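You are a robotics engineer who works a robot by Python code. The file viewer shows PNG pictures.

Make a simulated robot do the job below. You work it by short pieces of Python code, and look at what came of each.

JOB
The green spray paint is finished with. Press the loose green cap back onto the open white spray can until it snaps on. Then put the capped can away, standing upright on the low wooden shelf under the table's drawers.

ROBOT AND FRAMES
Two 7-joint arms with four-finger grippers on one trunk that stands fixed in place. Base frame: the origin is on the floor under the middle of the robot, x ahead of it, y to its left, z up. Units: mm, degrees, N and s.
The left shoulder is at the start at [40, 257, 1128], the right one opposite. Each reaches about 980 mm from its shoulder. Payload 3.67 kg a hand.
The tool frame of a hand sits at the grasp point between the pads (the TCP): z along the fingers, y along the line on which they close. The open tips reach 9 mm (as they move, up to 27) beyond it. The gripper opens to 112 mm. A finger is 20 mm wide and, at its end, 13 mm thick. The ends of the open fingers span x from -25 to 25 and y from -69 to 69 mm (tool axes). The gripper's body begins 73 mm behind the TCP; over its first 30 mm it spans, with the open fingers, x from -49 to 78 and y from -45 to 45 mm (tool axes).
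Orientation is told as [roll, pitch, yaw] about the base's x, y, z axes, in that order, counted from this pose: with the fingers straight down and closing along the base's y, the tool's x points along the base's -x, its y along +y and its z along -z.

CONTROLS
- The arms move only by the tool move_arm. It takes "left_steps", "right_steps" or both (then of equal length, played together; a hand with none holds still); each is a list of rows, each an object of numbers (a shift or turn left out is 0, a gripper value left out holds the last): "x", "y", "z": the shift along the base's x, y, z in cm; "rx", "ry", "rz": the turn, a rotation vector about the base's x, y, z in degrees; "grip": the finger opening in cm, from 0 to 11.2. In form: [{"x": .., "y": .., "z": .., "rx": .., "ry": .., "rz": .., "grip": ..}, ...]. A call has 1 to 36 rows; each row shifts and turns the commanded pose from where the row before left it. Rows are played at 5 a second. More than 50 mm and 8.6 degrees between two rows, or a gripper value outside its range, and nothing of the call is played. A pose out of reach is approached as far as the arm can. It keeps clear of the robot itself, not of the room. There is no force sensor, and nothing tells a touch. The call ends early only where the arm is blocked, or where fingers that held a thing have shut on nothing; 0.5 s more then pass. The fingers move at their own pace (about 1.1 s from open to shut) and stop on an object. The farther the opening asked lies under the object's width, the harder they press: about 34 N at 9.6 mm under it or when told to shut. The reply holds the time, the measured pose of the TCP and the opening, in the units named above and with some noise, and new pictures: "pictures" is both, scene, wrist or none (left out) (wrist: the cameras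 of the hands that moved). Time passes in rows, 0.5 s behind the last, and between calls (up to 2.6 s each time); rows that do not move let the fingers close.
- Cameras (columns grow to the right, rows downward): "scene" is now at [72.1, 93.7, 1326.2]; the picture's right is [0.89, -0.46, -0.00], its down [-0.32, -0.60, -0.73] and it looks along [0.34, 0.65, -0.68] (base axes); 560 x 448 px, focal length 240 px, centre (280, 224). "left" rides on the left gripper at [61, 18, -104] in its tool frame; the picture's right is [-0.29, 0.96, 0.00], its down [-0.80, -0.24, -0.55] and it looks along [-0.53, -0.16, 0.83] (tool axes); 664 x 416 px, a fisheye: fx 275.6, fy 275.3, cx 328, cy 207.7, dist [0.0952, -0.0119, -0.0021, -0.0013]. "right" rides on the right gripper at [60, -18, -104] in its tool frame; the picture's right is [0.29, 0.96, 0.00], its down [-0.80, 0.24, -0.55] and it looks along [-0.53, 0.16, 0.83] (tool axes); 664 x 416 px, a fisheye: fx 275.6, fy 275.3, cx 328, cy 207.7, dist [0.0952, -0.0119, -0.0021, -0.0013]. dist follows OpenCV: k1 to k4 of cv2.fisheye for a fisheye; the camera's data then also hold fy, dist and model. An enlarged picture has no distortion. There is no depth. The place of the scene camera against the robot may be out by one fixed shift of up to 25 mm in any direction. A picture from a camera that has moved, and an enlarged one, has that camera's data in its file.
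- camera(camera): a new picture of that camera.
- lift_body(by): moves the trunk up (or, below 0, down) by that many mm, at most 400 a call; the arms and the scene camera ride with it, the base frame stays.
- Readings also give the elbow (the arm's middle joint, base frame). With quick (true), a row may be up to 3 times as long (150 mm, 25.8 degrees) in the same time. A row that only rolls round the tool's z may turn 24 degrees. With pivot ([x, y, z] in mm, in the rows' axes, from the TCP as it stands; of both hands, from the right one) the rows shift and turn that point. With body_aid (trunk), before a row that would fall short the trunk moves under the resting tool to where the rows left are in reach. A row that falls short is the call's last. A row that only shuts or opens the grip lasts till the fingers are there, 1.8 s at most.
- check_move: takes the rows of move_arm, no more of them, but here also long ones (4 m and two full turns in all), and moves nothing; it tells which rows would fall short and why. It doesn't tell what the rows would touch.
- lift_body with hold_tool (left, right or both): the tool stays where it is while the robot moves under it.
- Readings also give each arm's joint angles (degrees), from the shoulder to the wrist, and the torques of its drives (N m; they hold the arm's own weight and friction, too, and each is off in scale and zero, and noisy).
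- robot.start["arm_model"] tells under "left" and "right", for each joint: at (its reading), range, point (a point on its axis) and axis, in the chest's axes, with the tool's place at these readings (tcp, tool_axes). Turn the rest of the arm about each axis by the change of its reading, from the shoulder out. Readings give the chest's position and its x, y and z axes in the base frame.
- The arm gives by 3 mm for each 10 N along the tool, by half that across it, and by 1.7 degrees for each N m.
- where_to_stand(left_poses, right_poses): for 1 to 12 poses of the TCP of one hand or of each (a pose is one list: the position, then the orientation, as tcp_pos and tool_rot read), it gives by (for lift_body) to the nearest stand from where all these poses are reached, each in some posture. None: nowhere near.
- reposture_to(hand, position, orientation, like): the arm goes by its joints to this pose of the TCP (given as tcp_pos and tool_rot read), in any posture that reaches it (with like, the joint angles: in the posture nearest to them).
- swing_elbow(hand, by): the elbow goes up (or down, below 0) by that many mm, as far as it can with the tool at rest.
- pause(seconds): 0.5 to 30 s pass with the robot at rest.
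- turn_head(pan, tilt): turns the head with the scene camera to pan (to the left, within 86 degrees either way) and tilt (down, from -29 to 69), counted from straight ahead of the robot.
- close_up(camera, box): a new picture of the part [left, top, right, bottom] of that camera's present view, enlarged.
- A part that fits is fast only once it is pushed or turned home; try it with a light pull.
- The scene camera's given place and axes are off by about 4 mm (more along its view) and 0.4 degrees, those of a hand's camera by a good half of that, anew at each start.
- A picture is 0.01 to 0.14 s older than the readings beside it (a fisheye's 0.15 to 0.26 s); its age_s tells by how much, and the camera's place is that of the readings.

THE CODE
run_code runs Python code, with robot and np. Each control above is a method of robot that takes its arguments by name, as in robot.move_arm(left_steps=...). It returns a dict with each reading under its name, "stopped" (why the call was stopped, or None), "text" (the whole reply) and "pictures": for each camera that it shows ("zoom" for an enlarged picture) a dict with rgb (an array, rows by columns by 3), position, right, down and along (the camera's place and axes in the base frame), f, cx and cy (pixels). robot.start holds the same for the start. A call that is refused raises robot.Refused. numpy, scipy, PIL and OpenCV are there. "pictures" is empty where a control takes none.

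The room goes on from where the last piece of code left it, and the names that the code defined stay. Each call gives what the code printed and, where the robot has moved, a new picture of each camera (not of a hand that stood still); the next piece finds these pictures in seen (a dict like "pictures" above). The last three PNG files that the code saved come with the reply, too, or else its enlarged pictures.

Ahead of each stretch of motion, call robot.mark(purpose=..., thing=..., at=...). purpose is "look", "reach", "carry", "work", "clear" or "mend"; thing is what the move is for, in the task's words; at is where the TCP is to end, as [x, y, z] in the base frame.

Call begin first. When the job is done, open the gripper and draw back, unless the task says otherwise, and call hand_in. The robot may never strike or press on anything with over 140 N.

Request:
begin()

```text
The code runs in /workdir/runs/start0.
t: 0.0
left_tcp_pos: [409.3, 572.4, 1064.8]
left_tool_rot: [-0.1, 0.1, 0.2]
left_opening: 112.2
left_joint angles: [38.0, 105.4, -24.6, 105.6, 105.7, -100.2, 9.0]
left_joint torques: [10.24, 16.02, 12.33, -3.9, 0.0, 0.02, -0.04]
left_elbow: [12.1, 600.2, 1209.9]
right_tcp_pos: [429.4, 22.4, 1183.8]
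right_tool_rot: [-0.1, 0.1, -0.1]
right_opening: 111.9
right_joint angles: [109.9, 19.5, -72.3, 96.5, -67.3, 110.8, -95.8]
right_joint torques: [22.63, 1.6, 11.44, -3.91, -0.02, 0.03, -0.04]
right_elbow: [356.1, -343.8, 1252.6]
trunk travel left (down, up): [-248.0, 266.0]
chest position: [4.3, 2.3, 1127.4]
chest axes: [[1.0, 0.0004, -0.0036], [-0.0004, 1.0, -0.0022], [0.0036, 0.0022, 1.0]]
head pan, tilt: [62.4, 42.7]
at 0 s; pictures: scene, right, left
```

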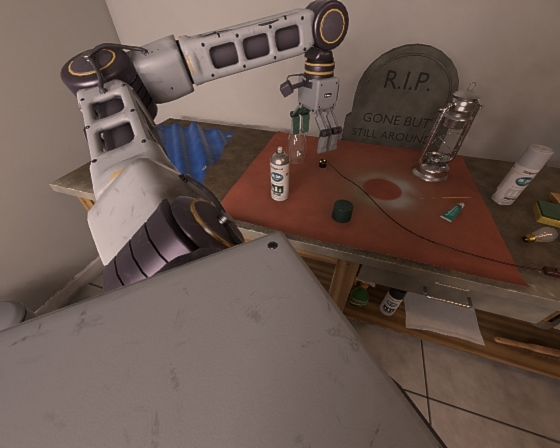

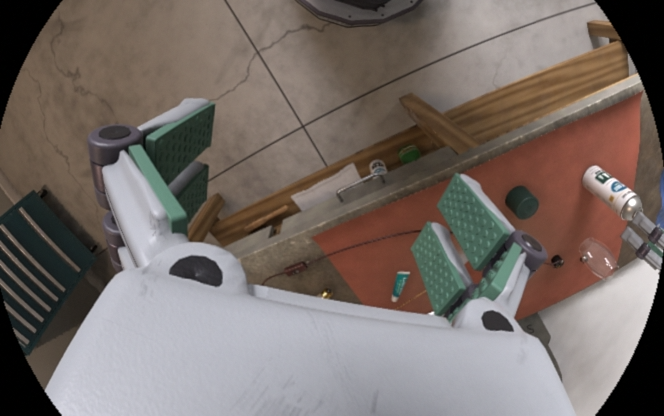

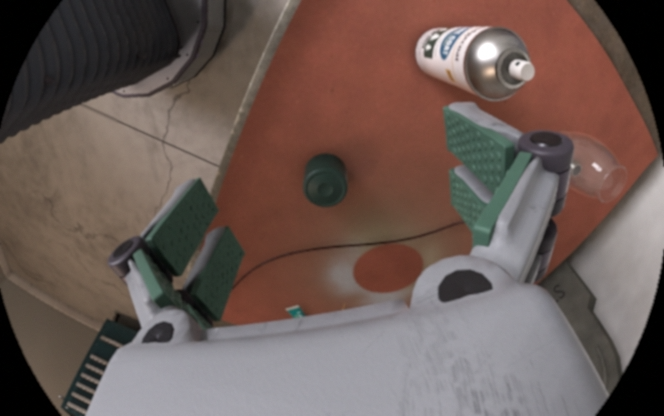

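```python
from PIL import Image
import cv2, json
S=robot.start
print(S.keys())
for k,v in S['pictures'].items():
    print(k,{a:(b if a!='rgb' else b.shape) for a,b in v.items()})
print(S['arm_model'])
def save(p,name,sc=1):
    im=Image.fromarray(np.asarray(p['rgb']).astype(np.uint8))
    if sc!=1: im=im.resize((int(im.width*sc),int(im.height*sc)),Image.LANCZOS)
    im.save(name)
z1=robot.close_up(camera='scene',box=[240,120,380,232])['pictures']['zoom'];save(z1,'z1.png')
z2=robot.close_up(camera='scene',box=[300,220,560,428])['pictures']['zoom'];save(z2,'z2.png')
save(S['pictures']['scene'],'s.png',2)
print({a:(b if a!='rgb' else b.shape) for a,b in z1.items()})
```

```text
dict_keys(['stopped', 'text', 't', 'left_tcp_pos', 'left_tool_rot', 'left_opening', 'left_joint angles', 'left_joint torques', 'left_elbow', 'right_tcp_pos', 'right_tool_rot', 'right_opening', 'right_joint angles', 'right_joint torques', 'right_elbow', 'trunk travel left (down, up)', 'chest position', 'chest axes', 'head pan, tilt', 'pictures', 'arm_model'])
scene {'position': array([  72.1,   93.7, 1326.2]), 'right': array([ 0.8864, -0.463 , -0.0021]), 'down': array([-0.3167, -0.6029, -0.7323]), 'along': array([ 0.3377,  0.6497, -0.681 ]), 'f': 239.5, 'cx': 280.0, 'cy': 224.0, 'age_s': 0.027, 'rgb': (448, 560, 3)}
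right {'position': array([ 369.8,    3.4, 1286.7]), 'right': array([-2.885e-01,  9.575e-01,  8.000e-04]), 'down': array([0.7976, 0.2398, 0.5534]), 'along': array([ 0.5297,  0.1603, -0.8329]), 'f': 275.6, 'cx': 328.0, 'cy': 207.7, 'fy': 275.3, 'dist': array([ 0.0952, -0.0119, -0.0021, -0.0013]), 'model': 'fisheye', 'age_s': 0.213, 'rgb': (416, 664, 3)}
left {'position': array([ 348.3,  589.2, 1167.4]), 'right': array([ 0.2879,  0.9576, -0.0022]), 'down': array([ 0.7977, -0.2384,  0.5539]), 'along': array([ 0.5299, -0.1612, -0.8325]), 'f': 275.6, 'cx': 328.0, 'cy': 207.7, 'fy': 275.3, 'dist': array([ 0.0952, -0.0119, -0.0021, -0.0013]), 'model': 'fisheye', 'age_s': 0.239, 'rgb': (416, 664, 3)}
{'left': {'at': [38.02, 105.4, -24.57, 105.61, 105.69, -100.18, 8.99], 'range': [[-66.0, 170.0], [-23.0, 147.0], [-147.0, 147.0], [2.0, 144.0], [-164.0, 164.0], [-115.0, 115.0], [-172.0, 172.0]], 'point': [[36.0, 178.6, 1.4], [36.0, 254.0, 1.6], [18.7, 355.6, 23.8], [9.4, 596.3, 83.7], [136.8, 607.6, 115.7], [400.6, 565.9, 165.2], [401.0, 566.1, 110.2]], 'axis': [[0.0, -1.0, -0.0022], [0.7856, -0.0014, 0.6187], [0.1643, -0.9636, -0.2108], [0.2158, 0.2436, -0.9456], [-0.9712, 0.1535, -0.1821], [-0.1554, -0.9878, -0.0039], [-0.0061, -0.003, 1.0]], 'slides': [False, False, False, False, False, False, False], 'tcp': [402.0, 566.6, -56.3], 'tool_axes': [[-1.0, -0.0008, -0.0061], [-0.0008, 1.0, 0.003], [0.0061, 0.003, -1.0]]}, 'right': {'at': [109.9, 19.49, -72.26, 96.48, -67.27, 110.77, -95.83], 'range': [[-66.0, 170.0], [-23.0, 147.0], [-147.0, 147.0], [2.0, 144.0], [-164.0, 164.0], [-115.0, 115.0], [-172.0, 172.0]], 'point': [[36.0, -183.6, 0.6], [36.0, -259.1, 0.5], [129.3, -294.3, 34.6], [353.4, -347.6, 127.0], [394.4, -236.3, 184.6], [419.5, 16.1, 282.0], [419.8, 16.3, 227.0]], 'axis':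 [[0.0, -1.0, -0.0022], [0.3438, 0.0021, -0.939], [0.8852, -0.3344, 0.3233], [-0.4229, -0.2892, 0.8588], [0.0925, 0.929, 0.3584], [-0.9948, 0.1013, -0.0059], [0.0063, 0.0035, -1.0]], 'slides': [False, False, False, False, False, False, False], 'tcp': [420.9, 16.9, 60.5], 'tool_axes': [[-1.0, -0.0003, -0.0063], [-0.0003, 1.0, 0.0035], [0.0063, 0.0035, -1.0]]}}
{'position': array([  72.1,   93.7, 1326.2]), 'right': array([ 0.8864, -0.463 , -0.0021]), 'down': array([-0.3167, -0.6029, -0.7323]), 'along': array([ 0.3377,  0.6497, -0.681 ]), 'f': 957.9, 'cx': 160.0, 'cy': 416.0, 'age_s': 0.027, 'rgb': (448, 560, 3)}
at 0 s; pictures: z1.png, z2.png, s.png
```

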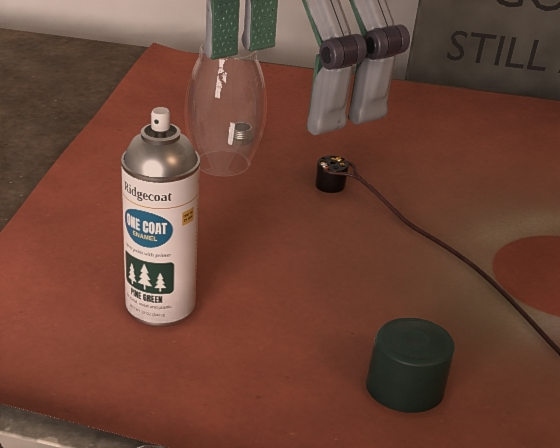

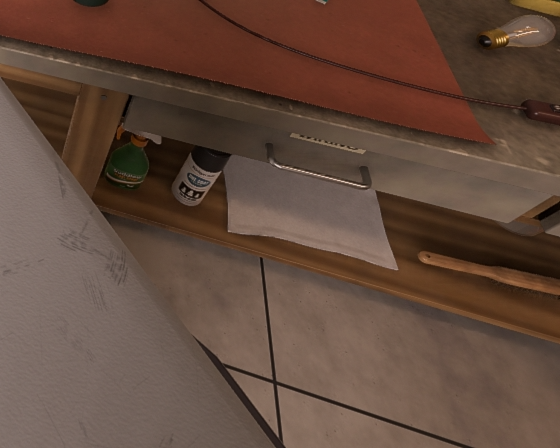

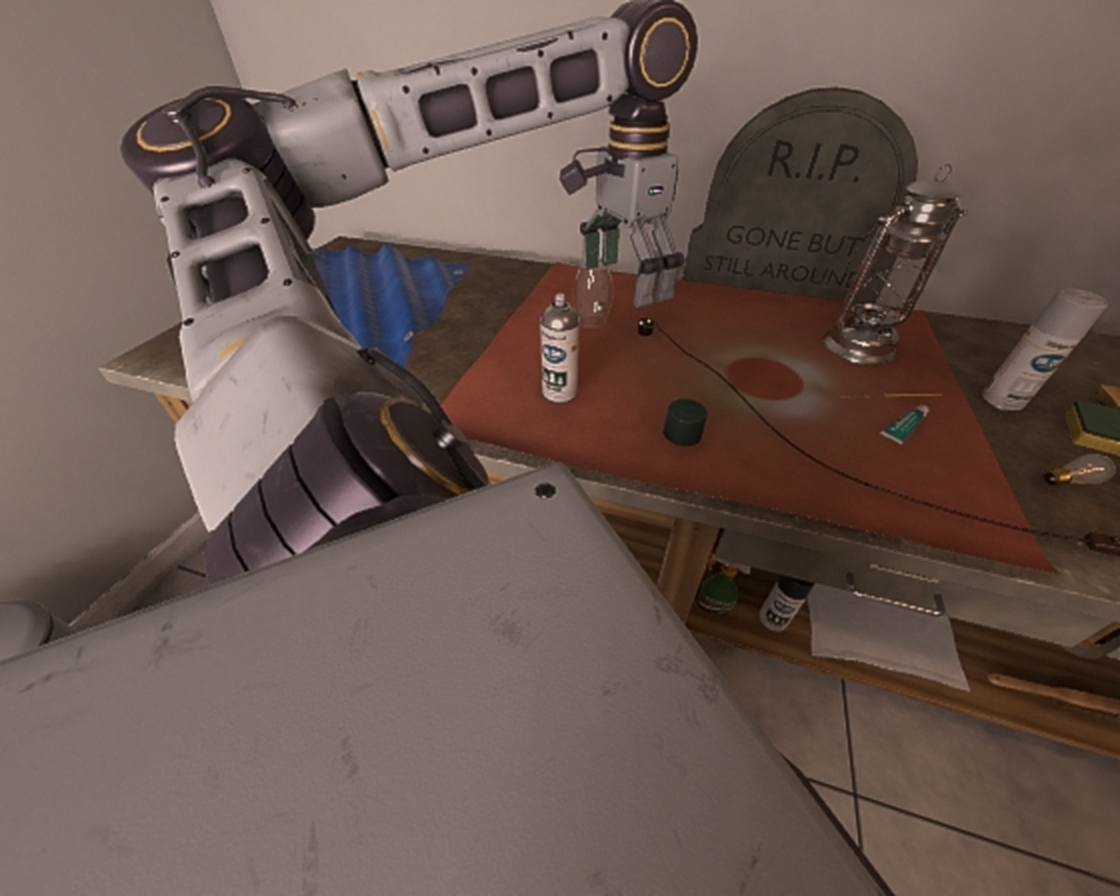

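```python
def info(p): return {a:(b if a!='rgb' else b.shape) for a,b in p.items()}
def cu(cam,box,name=None,sc=1):
    p=robot.close_up(camera=cam,box=box)['pictures']['zoom']
    if name: save(p,name,sc)
    return p
def ray(p,u,v):
    if p.get('model')=='fisheye':
        K=np.array([[p['f'],0,p['cx']],[0,p['fy'],p['cy']],[0,0,1.]])
        x=(u-p['cx'])/p['f'];y=(v-p['cy'])/p['fy'];td=np.hypot(x,y);k=p['dist'];t=td
        for i in range(30):
            t-= (t*(1+k[0]*t**2+k[1]*t**4+k[2]*t**6+k[3]*t**8)-td)/(1+3*k[0]*t**2+5*k[1]*t**4+7*k[2]*t**6+9*k[3]*t**8)
        d=np.array([np.sin(t)*x/td,np.sin(t)*y/td,np.cos(t)])
    else:
        d=np.array([(u-p['cx'])/p['f'],(v-p['cy'])/p.get('fy',p['f']),1.])
    d=d[0]*np.array(p['right'])+d[1]*np.array(p['down'])+d[2]*np.array(p['along'])
    return np.array(p['position'],float),d/np.linalg.norm(d)
def proj(p,P):
    P=np.atleast_2d(P)-p['position']
    x=P@p['right'];y=P@p['down'];z=P@p['along']
    if p.get('model')=='fisheye':
        r=np.hypot(x,y);t=np.arctan2(r,z);k=p['dist'];td=t*(1+k[0]*t**2+k[1]*t**4+k[2]*t**6+k[3]*t**8)
        return np.c_[p['cx']+p['f']*td*x/r,p['cy']+p['fy']*td*y/r]
    return np.c_[p['cx']+p['f']*x/z,p['cy']+p.get('fy',p['f'])*y/z]
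def onz(p,u,v,z):
    o,d=ray(p,u,v);return o+d*(z-o[2])/d[2]
def tri(*obs):
    A=np.zeros((3,3));b=np.zeros(3);R=[ray(*o) for o in obs]
    for o,d in R:
        M=np.eye(3)-np.outer(d,d);A+=M;b+=M@o
    P=np.linalg.solve(A,b)
    return P,[round(float(np.linalg.norm(np.cross(P-o,d))),1) for o,d in R]
np.set_printoptions(precision=1,suppress=True)
l1=cu('left',[400,5,560,125],'a.png',1.5);l2=cu('left',[270,140,380,220],'b.png',1.5)
r1=cu('right',[180,70,500,290],'c.png',2)
np.set_printoptions(precision=3,suppress=True)
print(info(l1),info(l2),info(r1))
```

```text
{'position': array([ 348.3,  589.2, 1167.4]), 'right': array([ 0.288,  0.958, -0.002]), 'down': array([ 0.798, -0.238,  0.554]), 'along': array([ 0.53 , -0.161, -0.833]), 'f': 672.5, 'cx': -182.8, 'cy': 807.2, 'age_s': 0.239, 'rgb': (664, 664, 3)} {'position': array([ 348.3,  589.2, 1167.4]), 'right': array([ 0.288,  0.958, -0.002]), 'down': array([ 0.798, -0.238,  0.554]), 'along': array([ 0.53 , -0.161, -0.833]), 'f': 1624.3, 'cx': 350.4, 'cy': 500.2, 'age_s': 0.239, 'rgb': (664, 664, 3)} {'position': array([ 369.8,    3.4, 1286.7]), 'right': array([-0.288,  0.958,  0.001]), 'down': array([0.798, 0.24 , 0.553]), 'along': array([ 0.53 ,  0.16 , -0.833]), 'f': 486.9, 'cx': 301.8, 'cy': 394.4, 'age_s': 0.213, 'rgb': (664, 664, 3)}
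at 0 s; pictures: a.png, b.png, c.png
```

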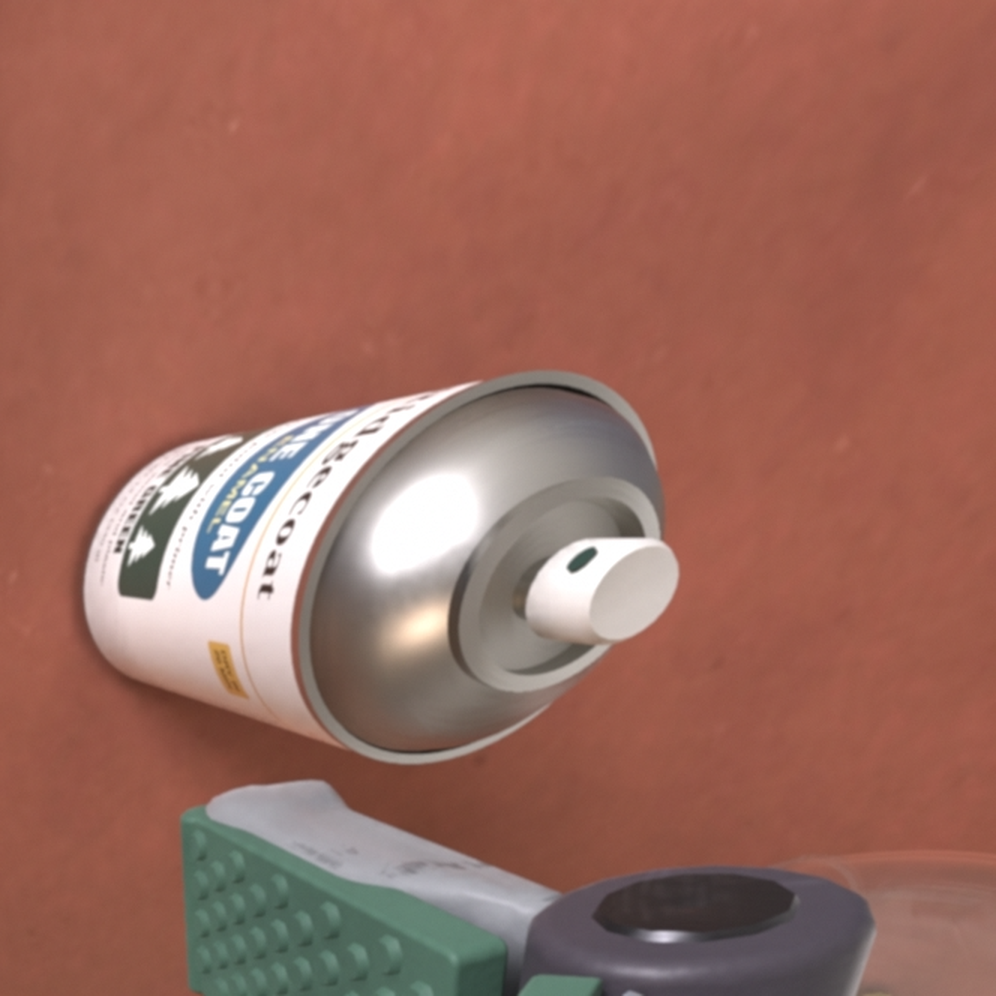

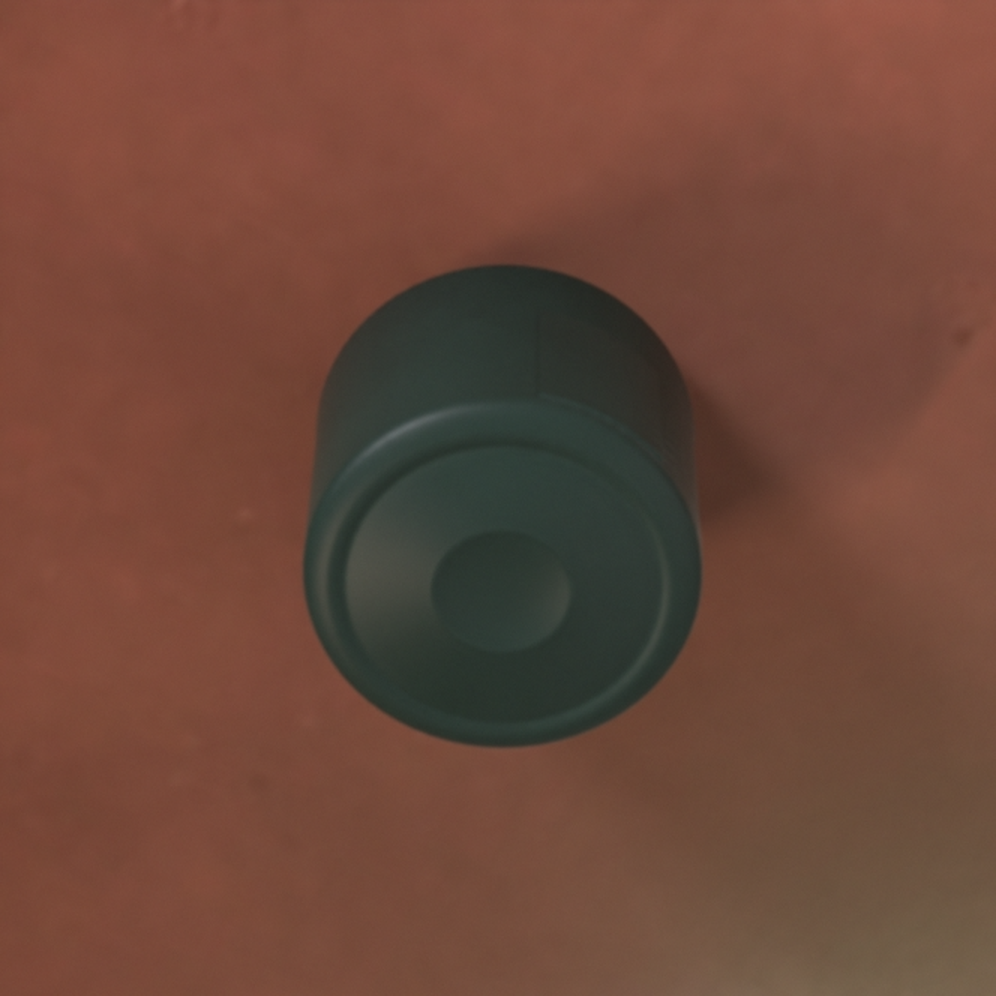

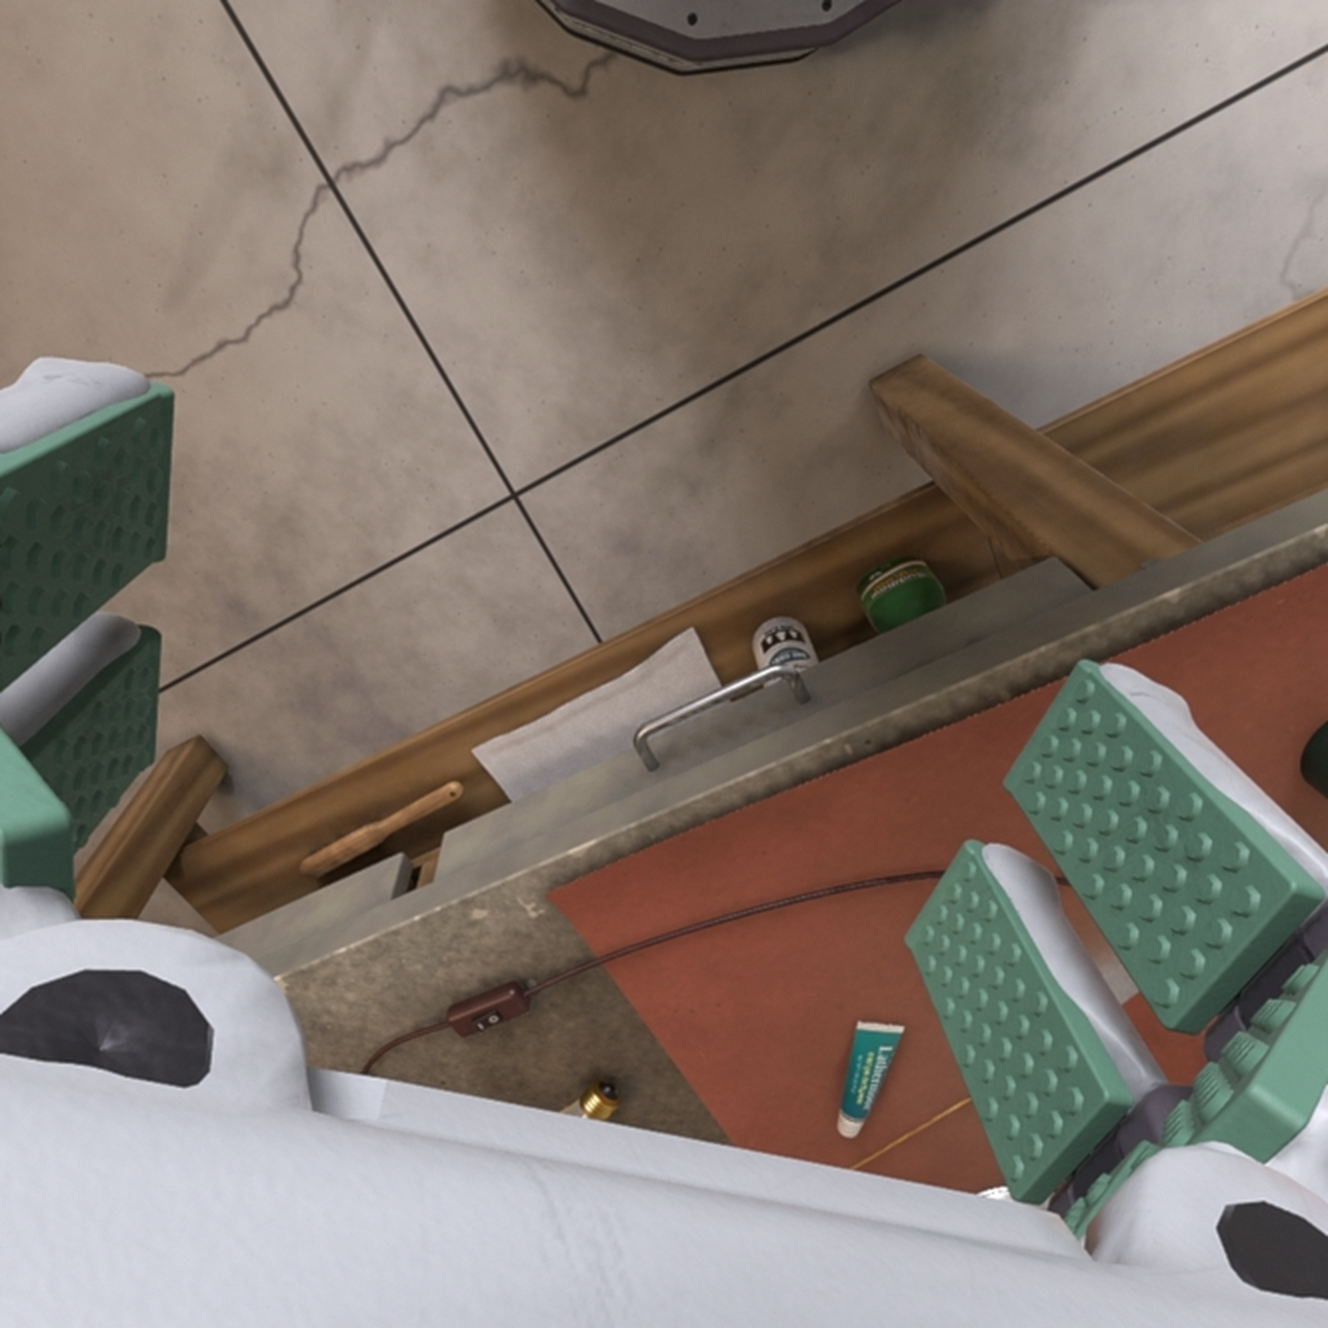

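```python
r2=cu('right',[490,140,664,290],'a.png',1.5)
z3=cu('scene',[234,134,328,209],'b.png',2)
z4=cu('scene',[295,173,389,248],'c.png',2)
s0=S['pictures']['scene'];L0=S['pictures']['left'];R0=S['pictures']['right']
```

```text
at 0 s; pictures: a.png, b.png, c.png
```

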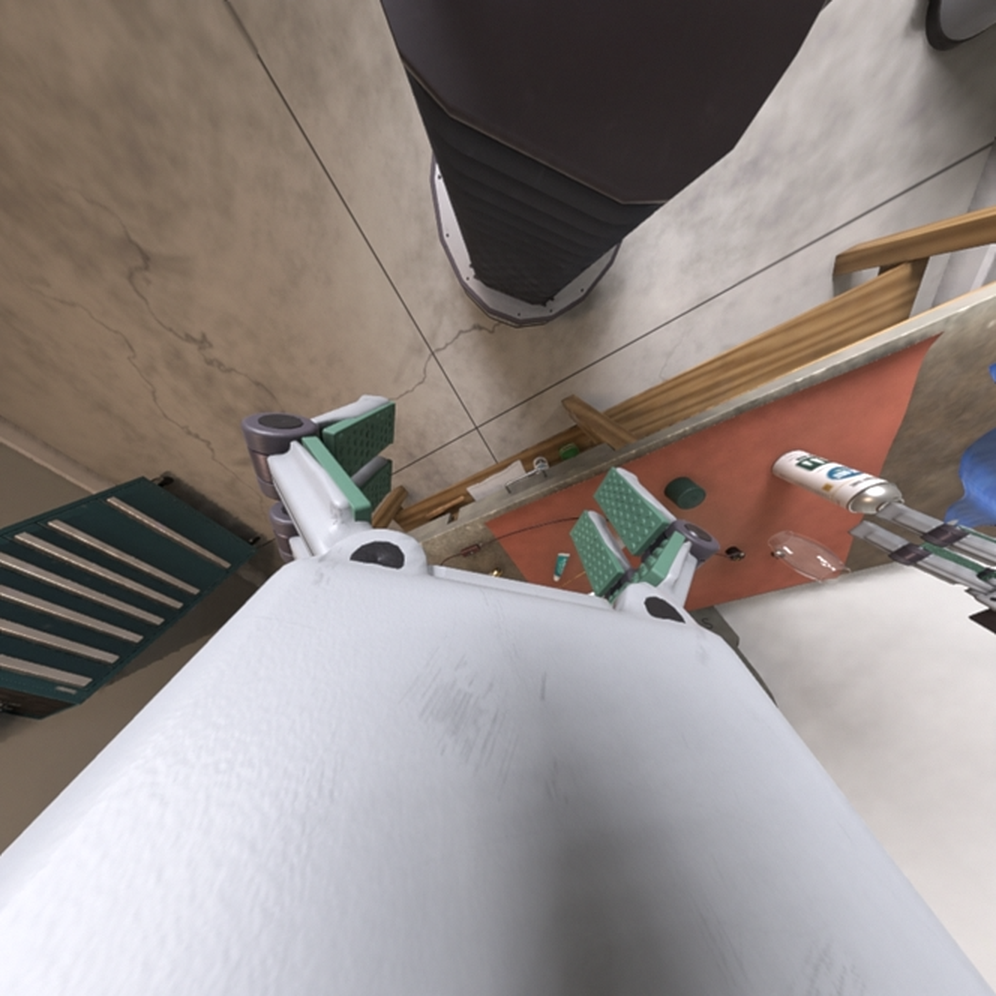

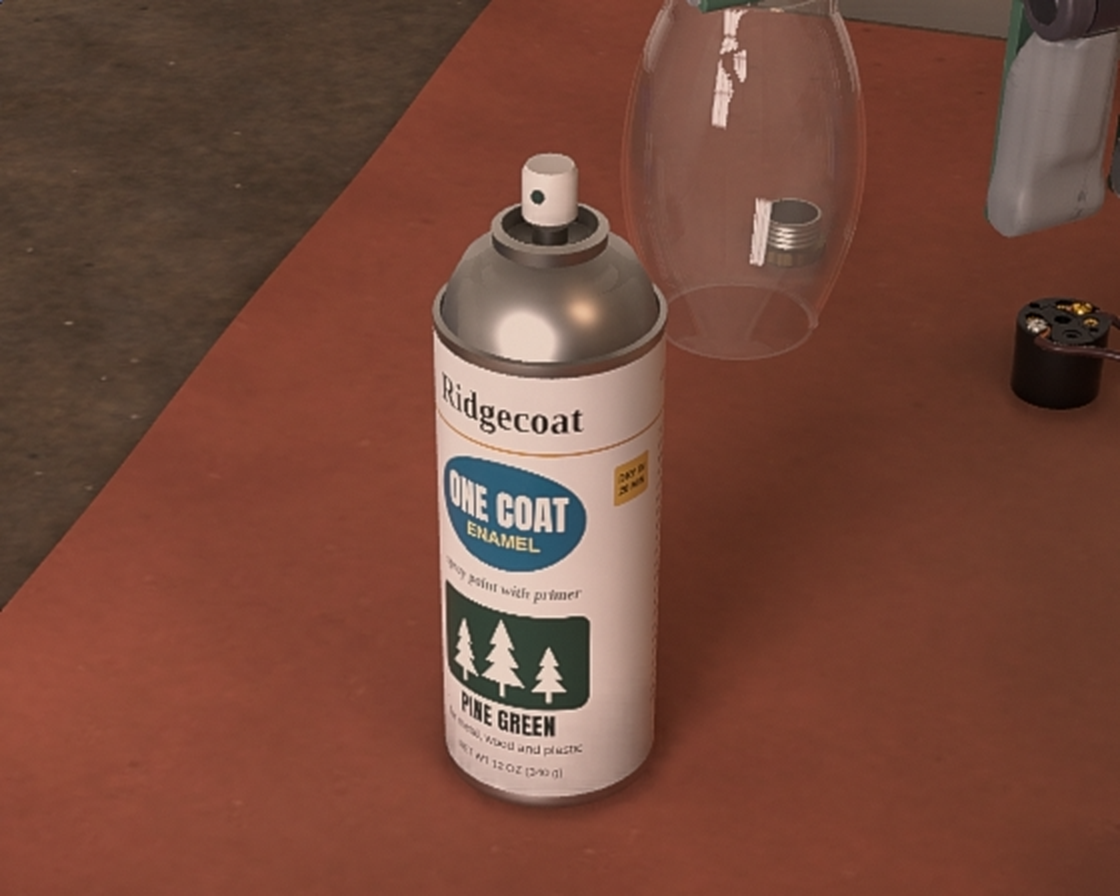

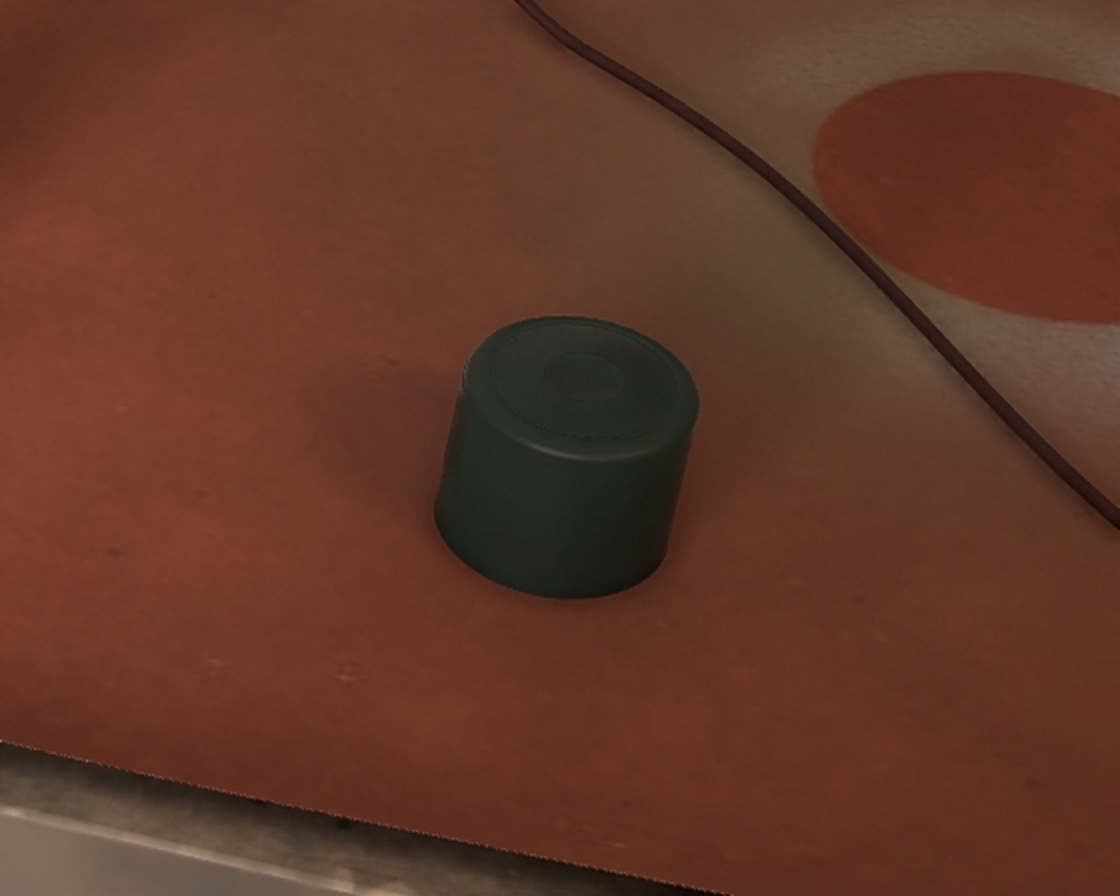

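```python
r3=cu('right',[495,177,550,227],'a.png',1.5)
print('nozzle',tri((z3,549/2,163/2),(l1,634/1.5,592/1.5)))
print('cap',tri((z4,583/2,376/2),(l2,501/1.5,591/1.5)))
print('cloth c1',tri((z2,228,232),(r1,694/2,628/2)))
print('cloth c2',tri((z2,397,269),(r1,472/2,749/2)))
print('brush hole',tri((z2,426,257),(r1,454/2,791/2)))
print('mat corner',tri((z2,494,144),(r1,548/2,893/2)))
print('handle L',tri((z2,269,145),(r1,804/2,699/2)))
print('handle R',tri((z2,364,168),(r1,653/2,767/2)))
print('bulb tip',tri((z2,481,41),(r1,610/2,1087/2)))
print('floor cross',tri((z2,275,382),(r1,514/2,494/2)), onz(r1,514/2,494/2,0),onz(z2,275,382,0))
```

```text
nozzle (array([392.058, 709.618, 999.492]), [1.1, 1.1])
cap (array([524.527, 531.411, 852.455]), [3.8, 3.8])
cloth c1 (array([790.871, 245.46 , 244.189]), [5.8, 5.8])
cloth c2 (array([1017.896,   36.042,  256.899]), [7.6, 7.6])
brush hole (array([1065.603,   25.851,  285.325]), [6.2, 6.2])
mat corner (array([767.267,  92.411, 805.059]), [7.6, 7.6])
handle L (array([642.314, 238.847, 688.167]), [8.2, 8.2])
handle R (array([724.863, 154.923, 689.624]), [7.9, 7.9])
bulb tip (array([949.545, 189.369, 795.102]), [8.2, 8.2])
floor cross (array([763.083,  10.074,  43.269]), [7.4, 7.4]) [774.631   2.892   0.   ] [788.661  14.625   0.   ]
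at 0 s; pictures: a.png
```

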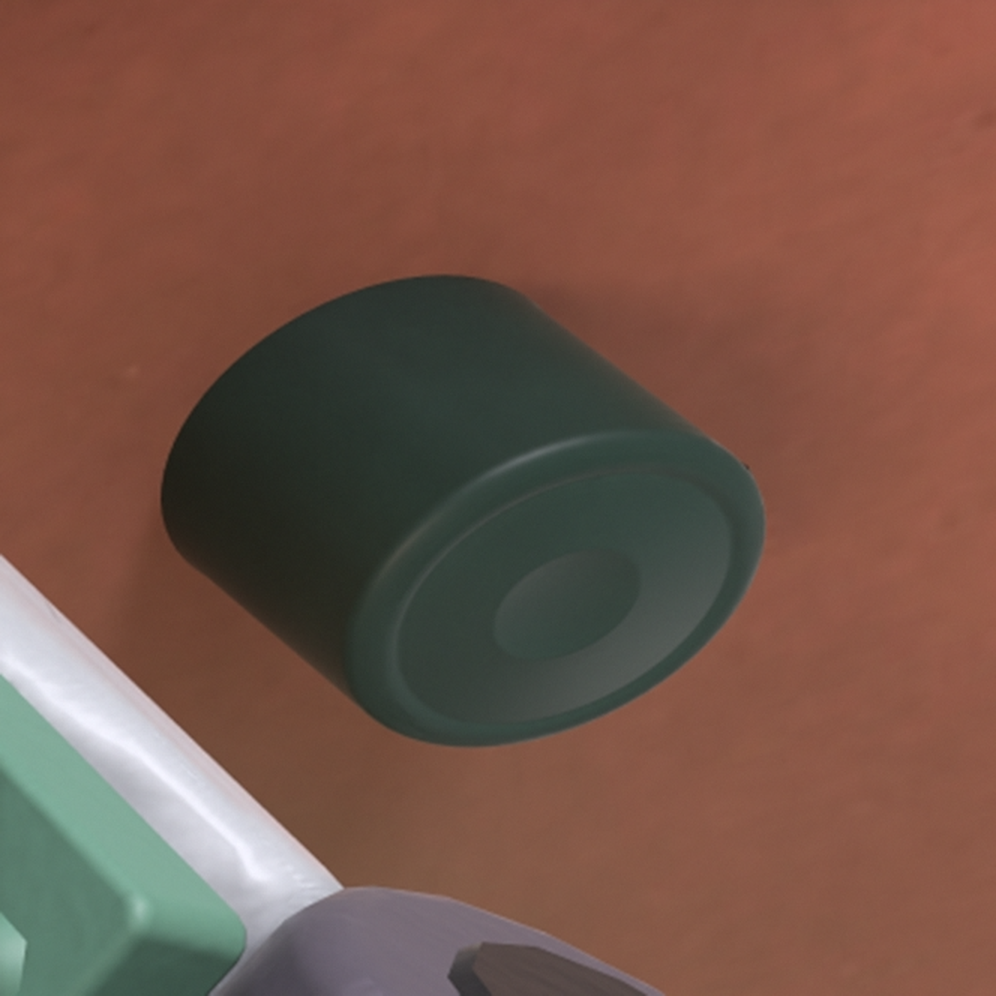

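```python
print('cap LR',tri((r3,567/1.5,604/1.5),(l2,501/1.5,591/1.5)))
z5=cu('scene',[275,75,369,160],'a.png',2)
r4=cu('right',[575,160,645,230],'b.png',1.5)
z6=cu('scene',[325,255,435,343],'c.png',2)
```

```text
cap LR (array([530.399, 529.646, 834.24 ]), [0.0, 0.0])
at 0 s; pictures: a.png, b.png, c.png
```

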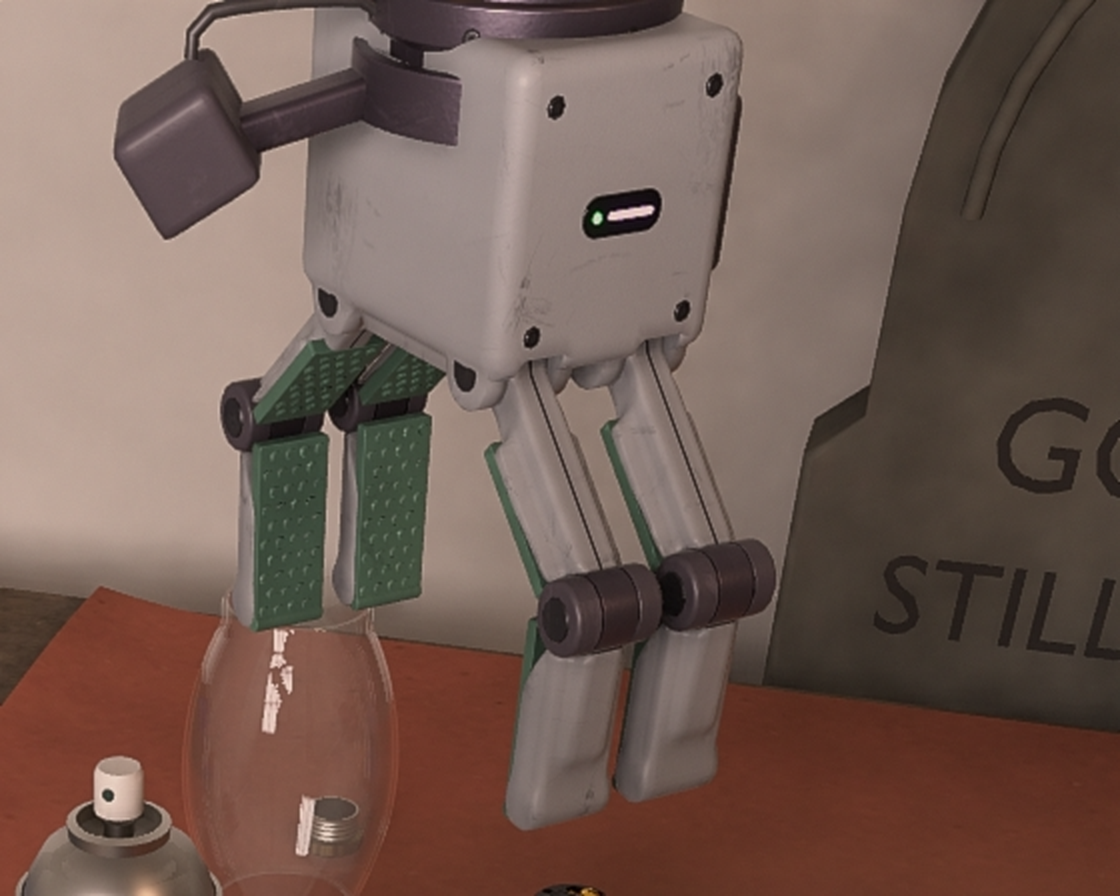

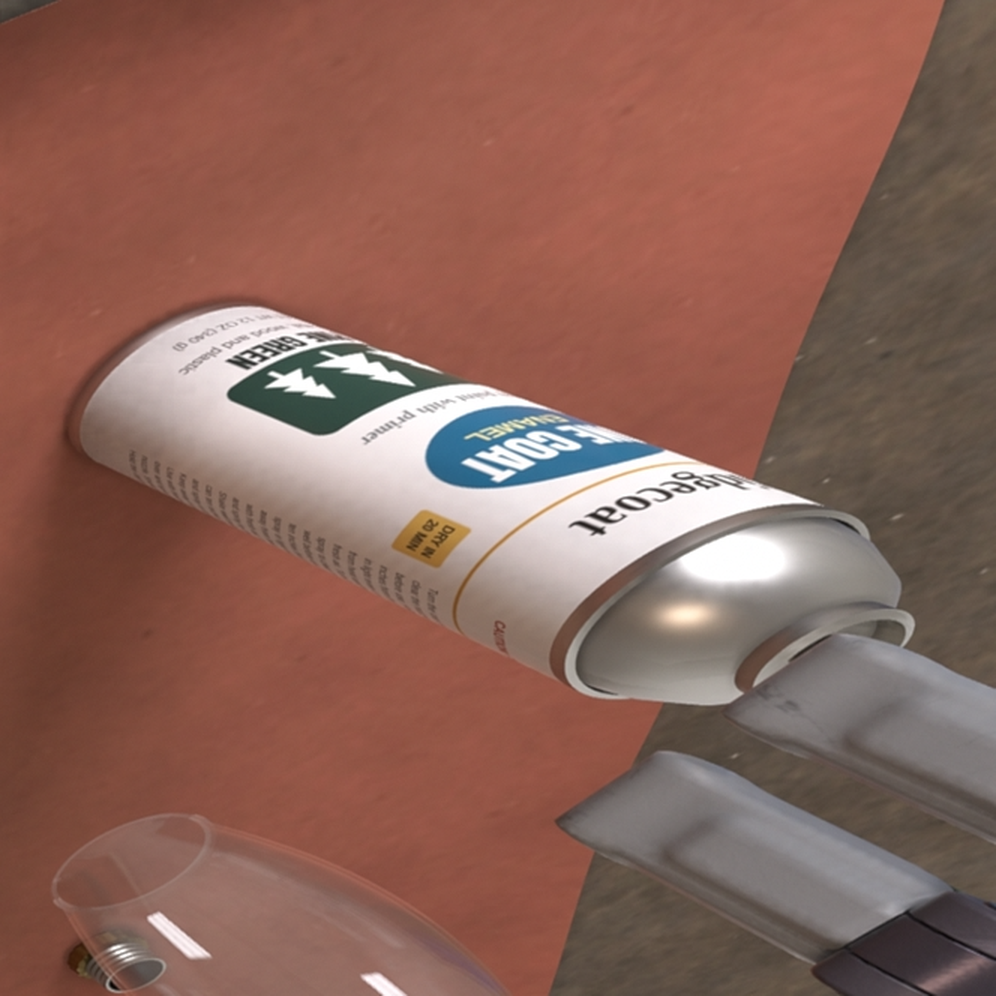

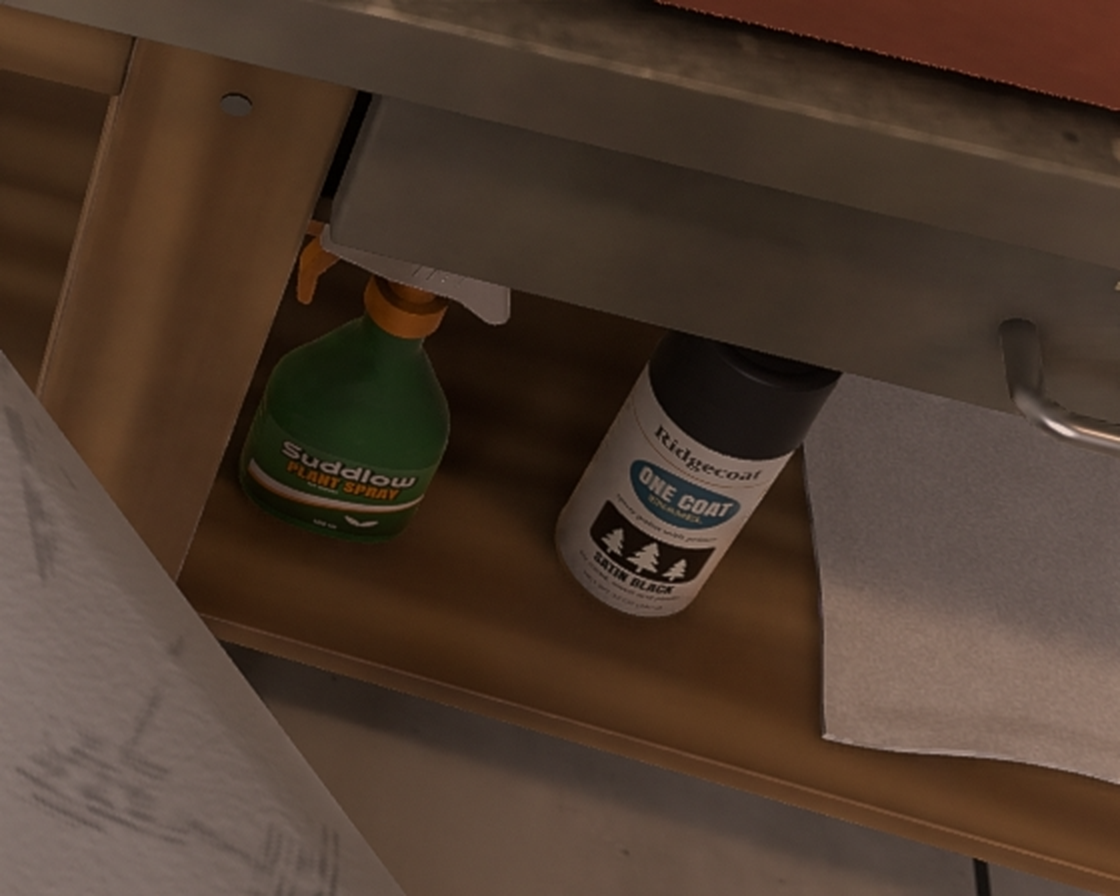

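```python
robot.mark(purpose='look',thing='low wooden shelf',at=[409,572,1065])
r=robot.turn_head(pan=25,tilt=48)
s1=r['pictures']['scene'];save(s1,'s.png',2);print(info(s1))
```

```text
{'position': array([ 112.1,   43.9, 1317.2]), 'right': array([ 0.424, -0.906,  0.001]), 'down': array([-0.674, -0.316, -0.667]), 'along': array([ 0.605,  0.283, -0.745]), 'f': 239.5, 'cx': 280.0, 'cy': 224.0, 'age_s': 0.032, 'rgb': (448, 560, 3)}
at 1 s; pictures: scene, s.png
```

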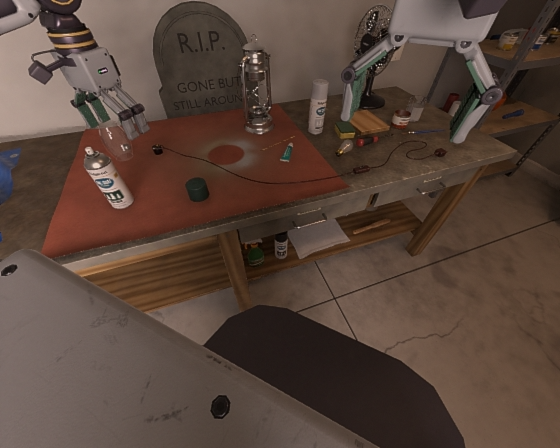

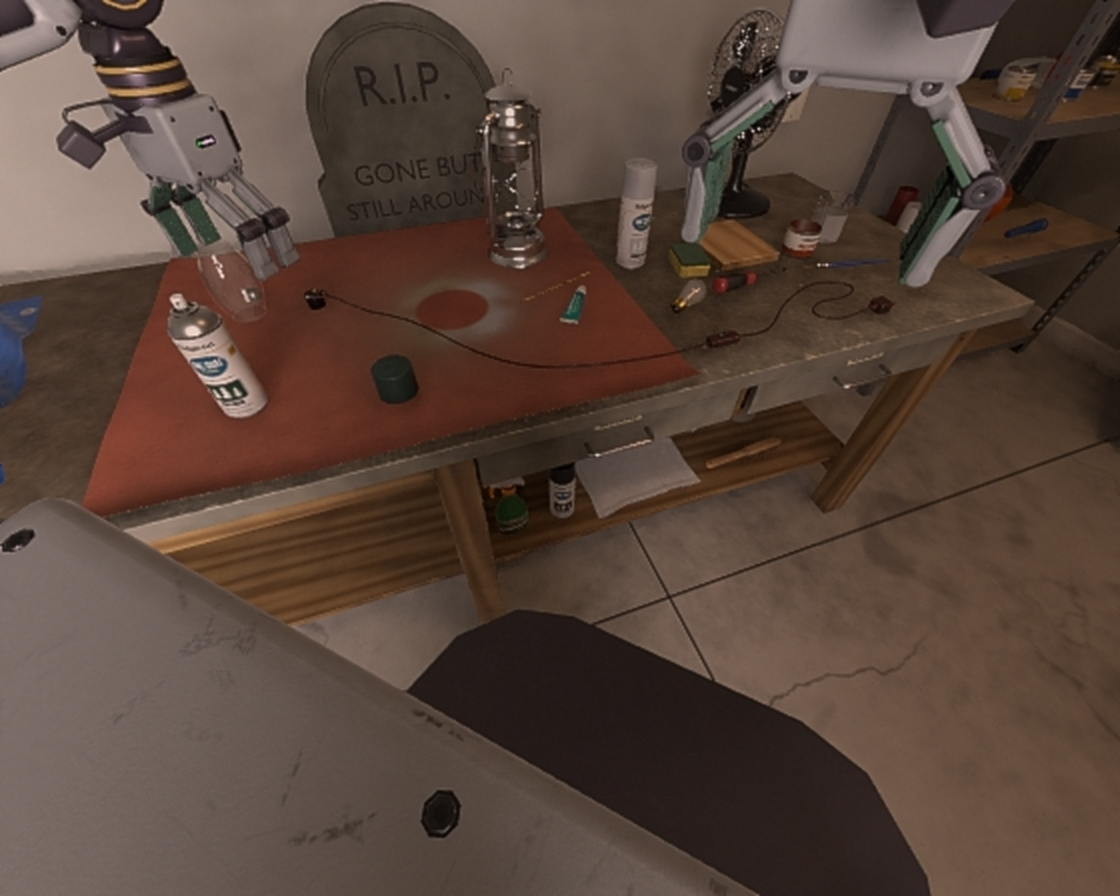

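```python
y1=cu('scene',[70,190,270,350],'a.png',2)
y2=cu('scene',[215,195,355,307],'b.png',2)
y3=cu('scene',[310,150,470,278],'c.png',2)
```

```text
at 1 s; pictures: a.png, b.png, c.png
```

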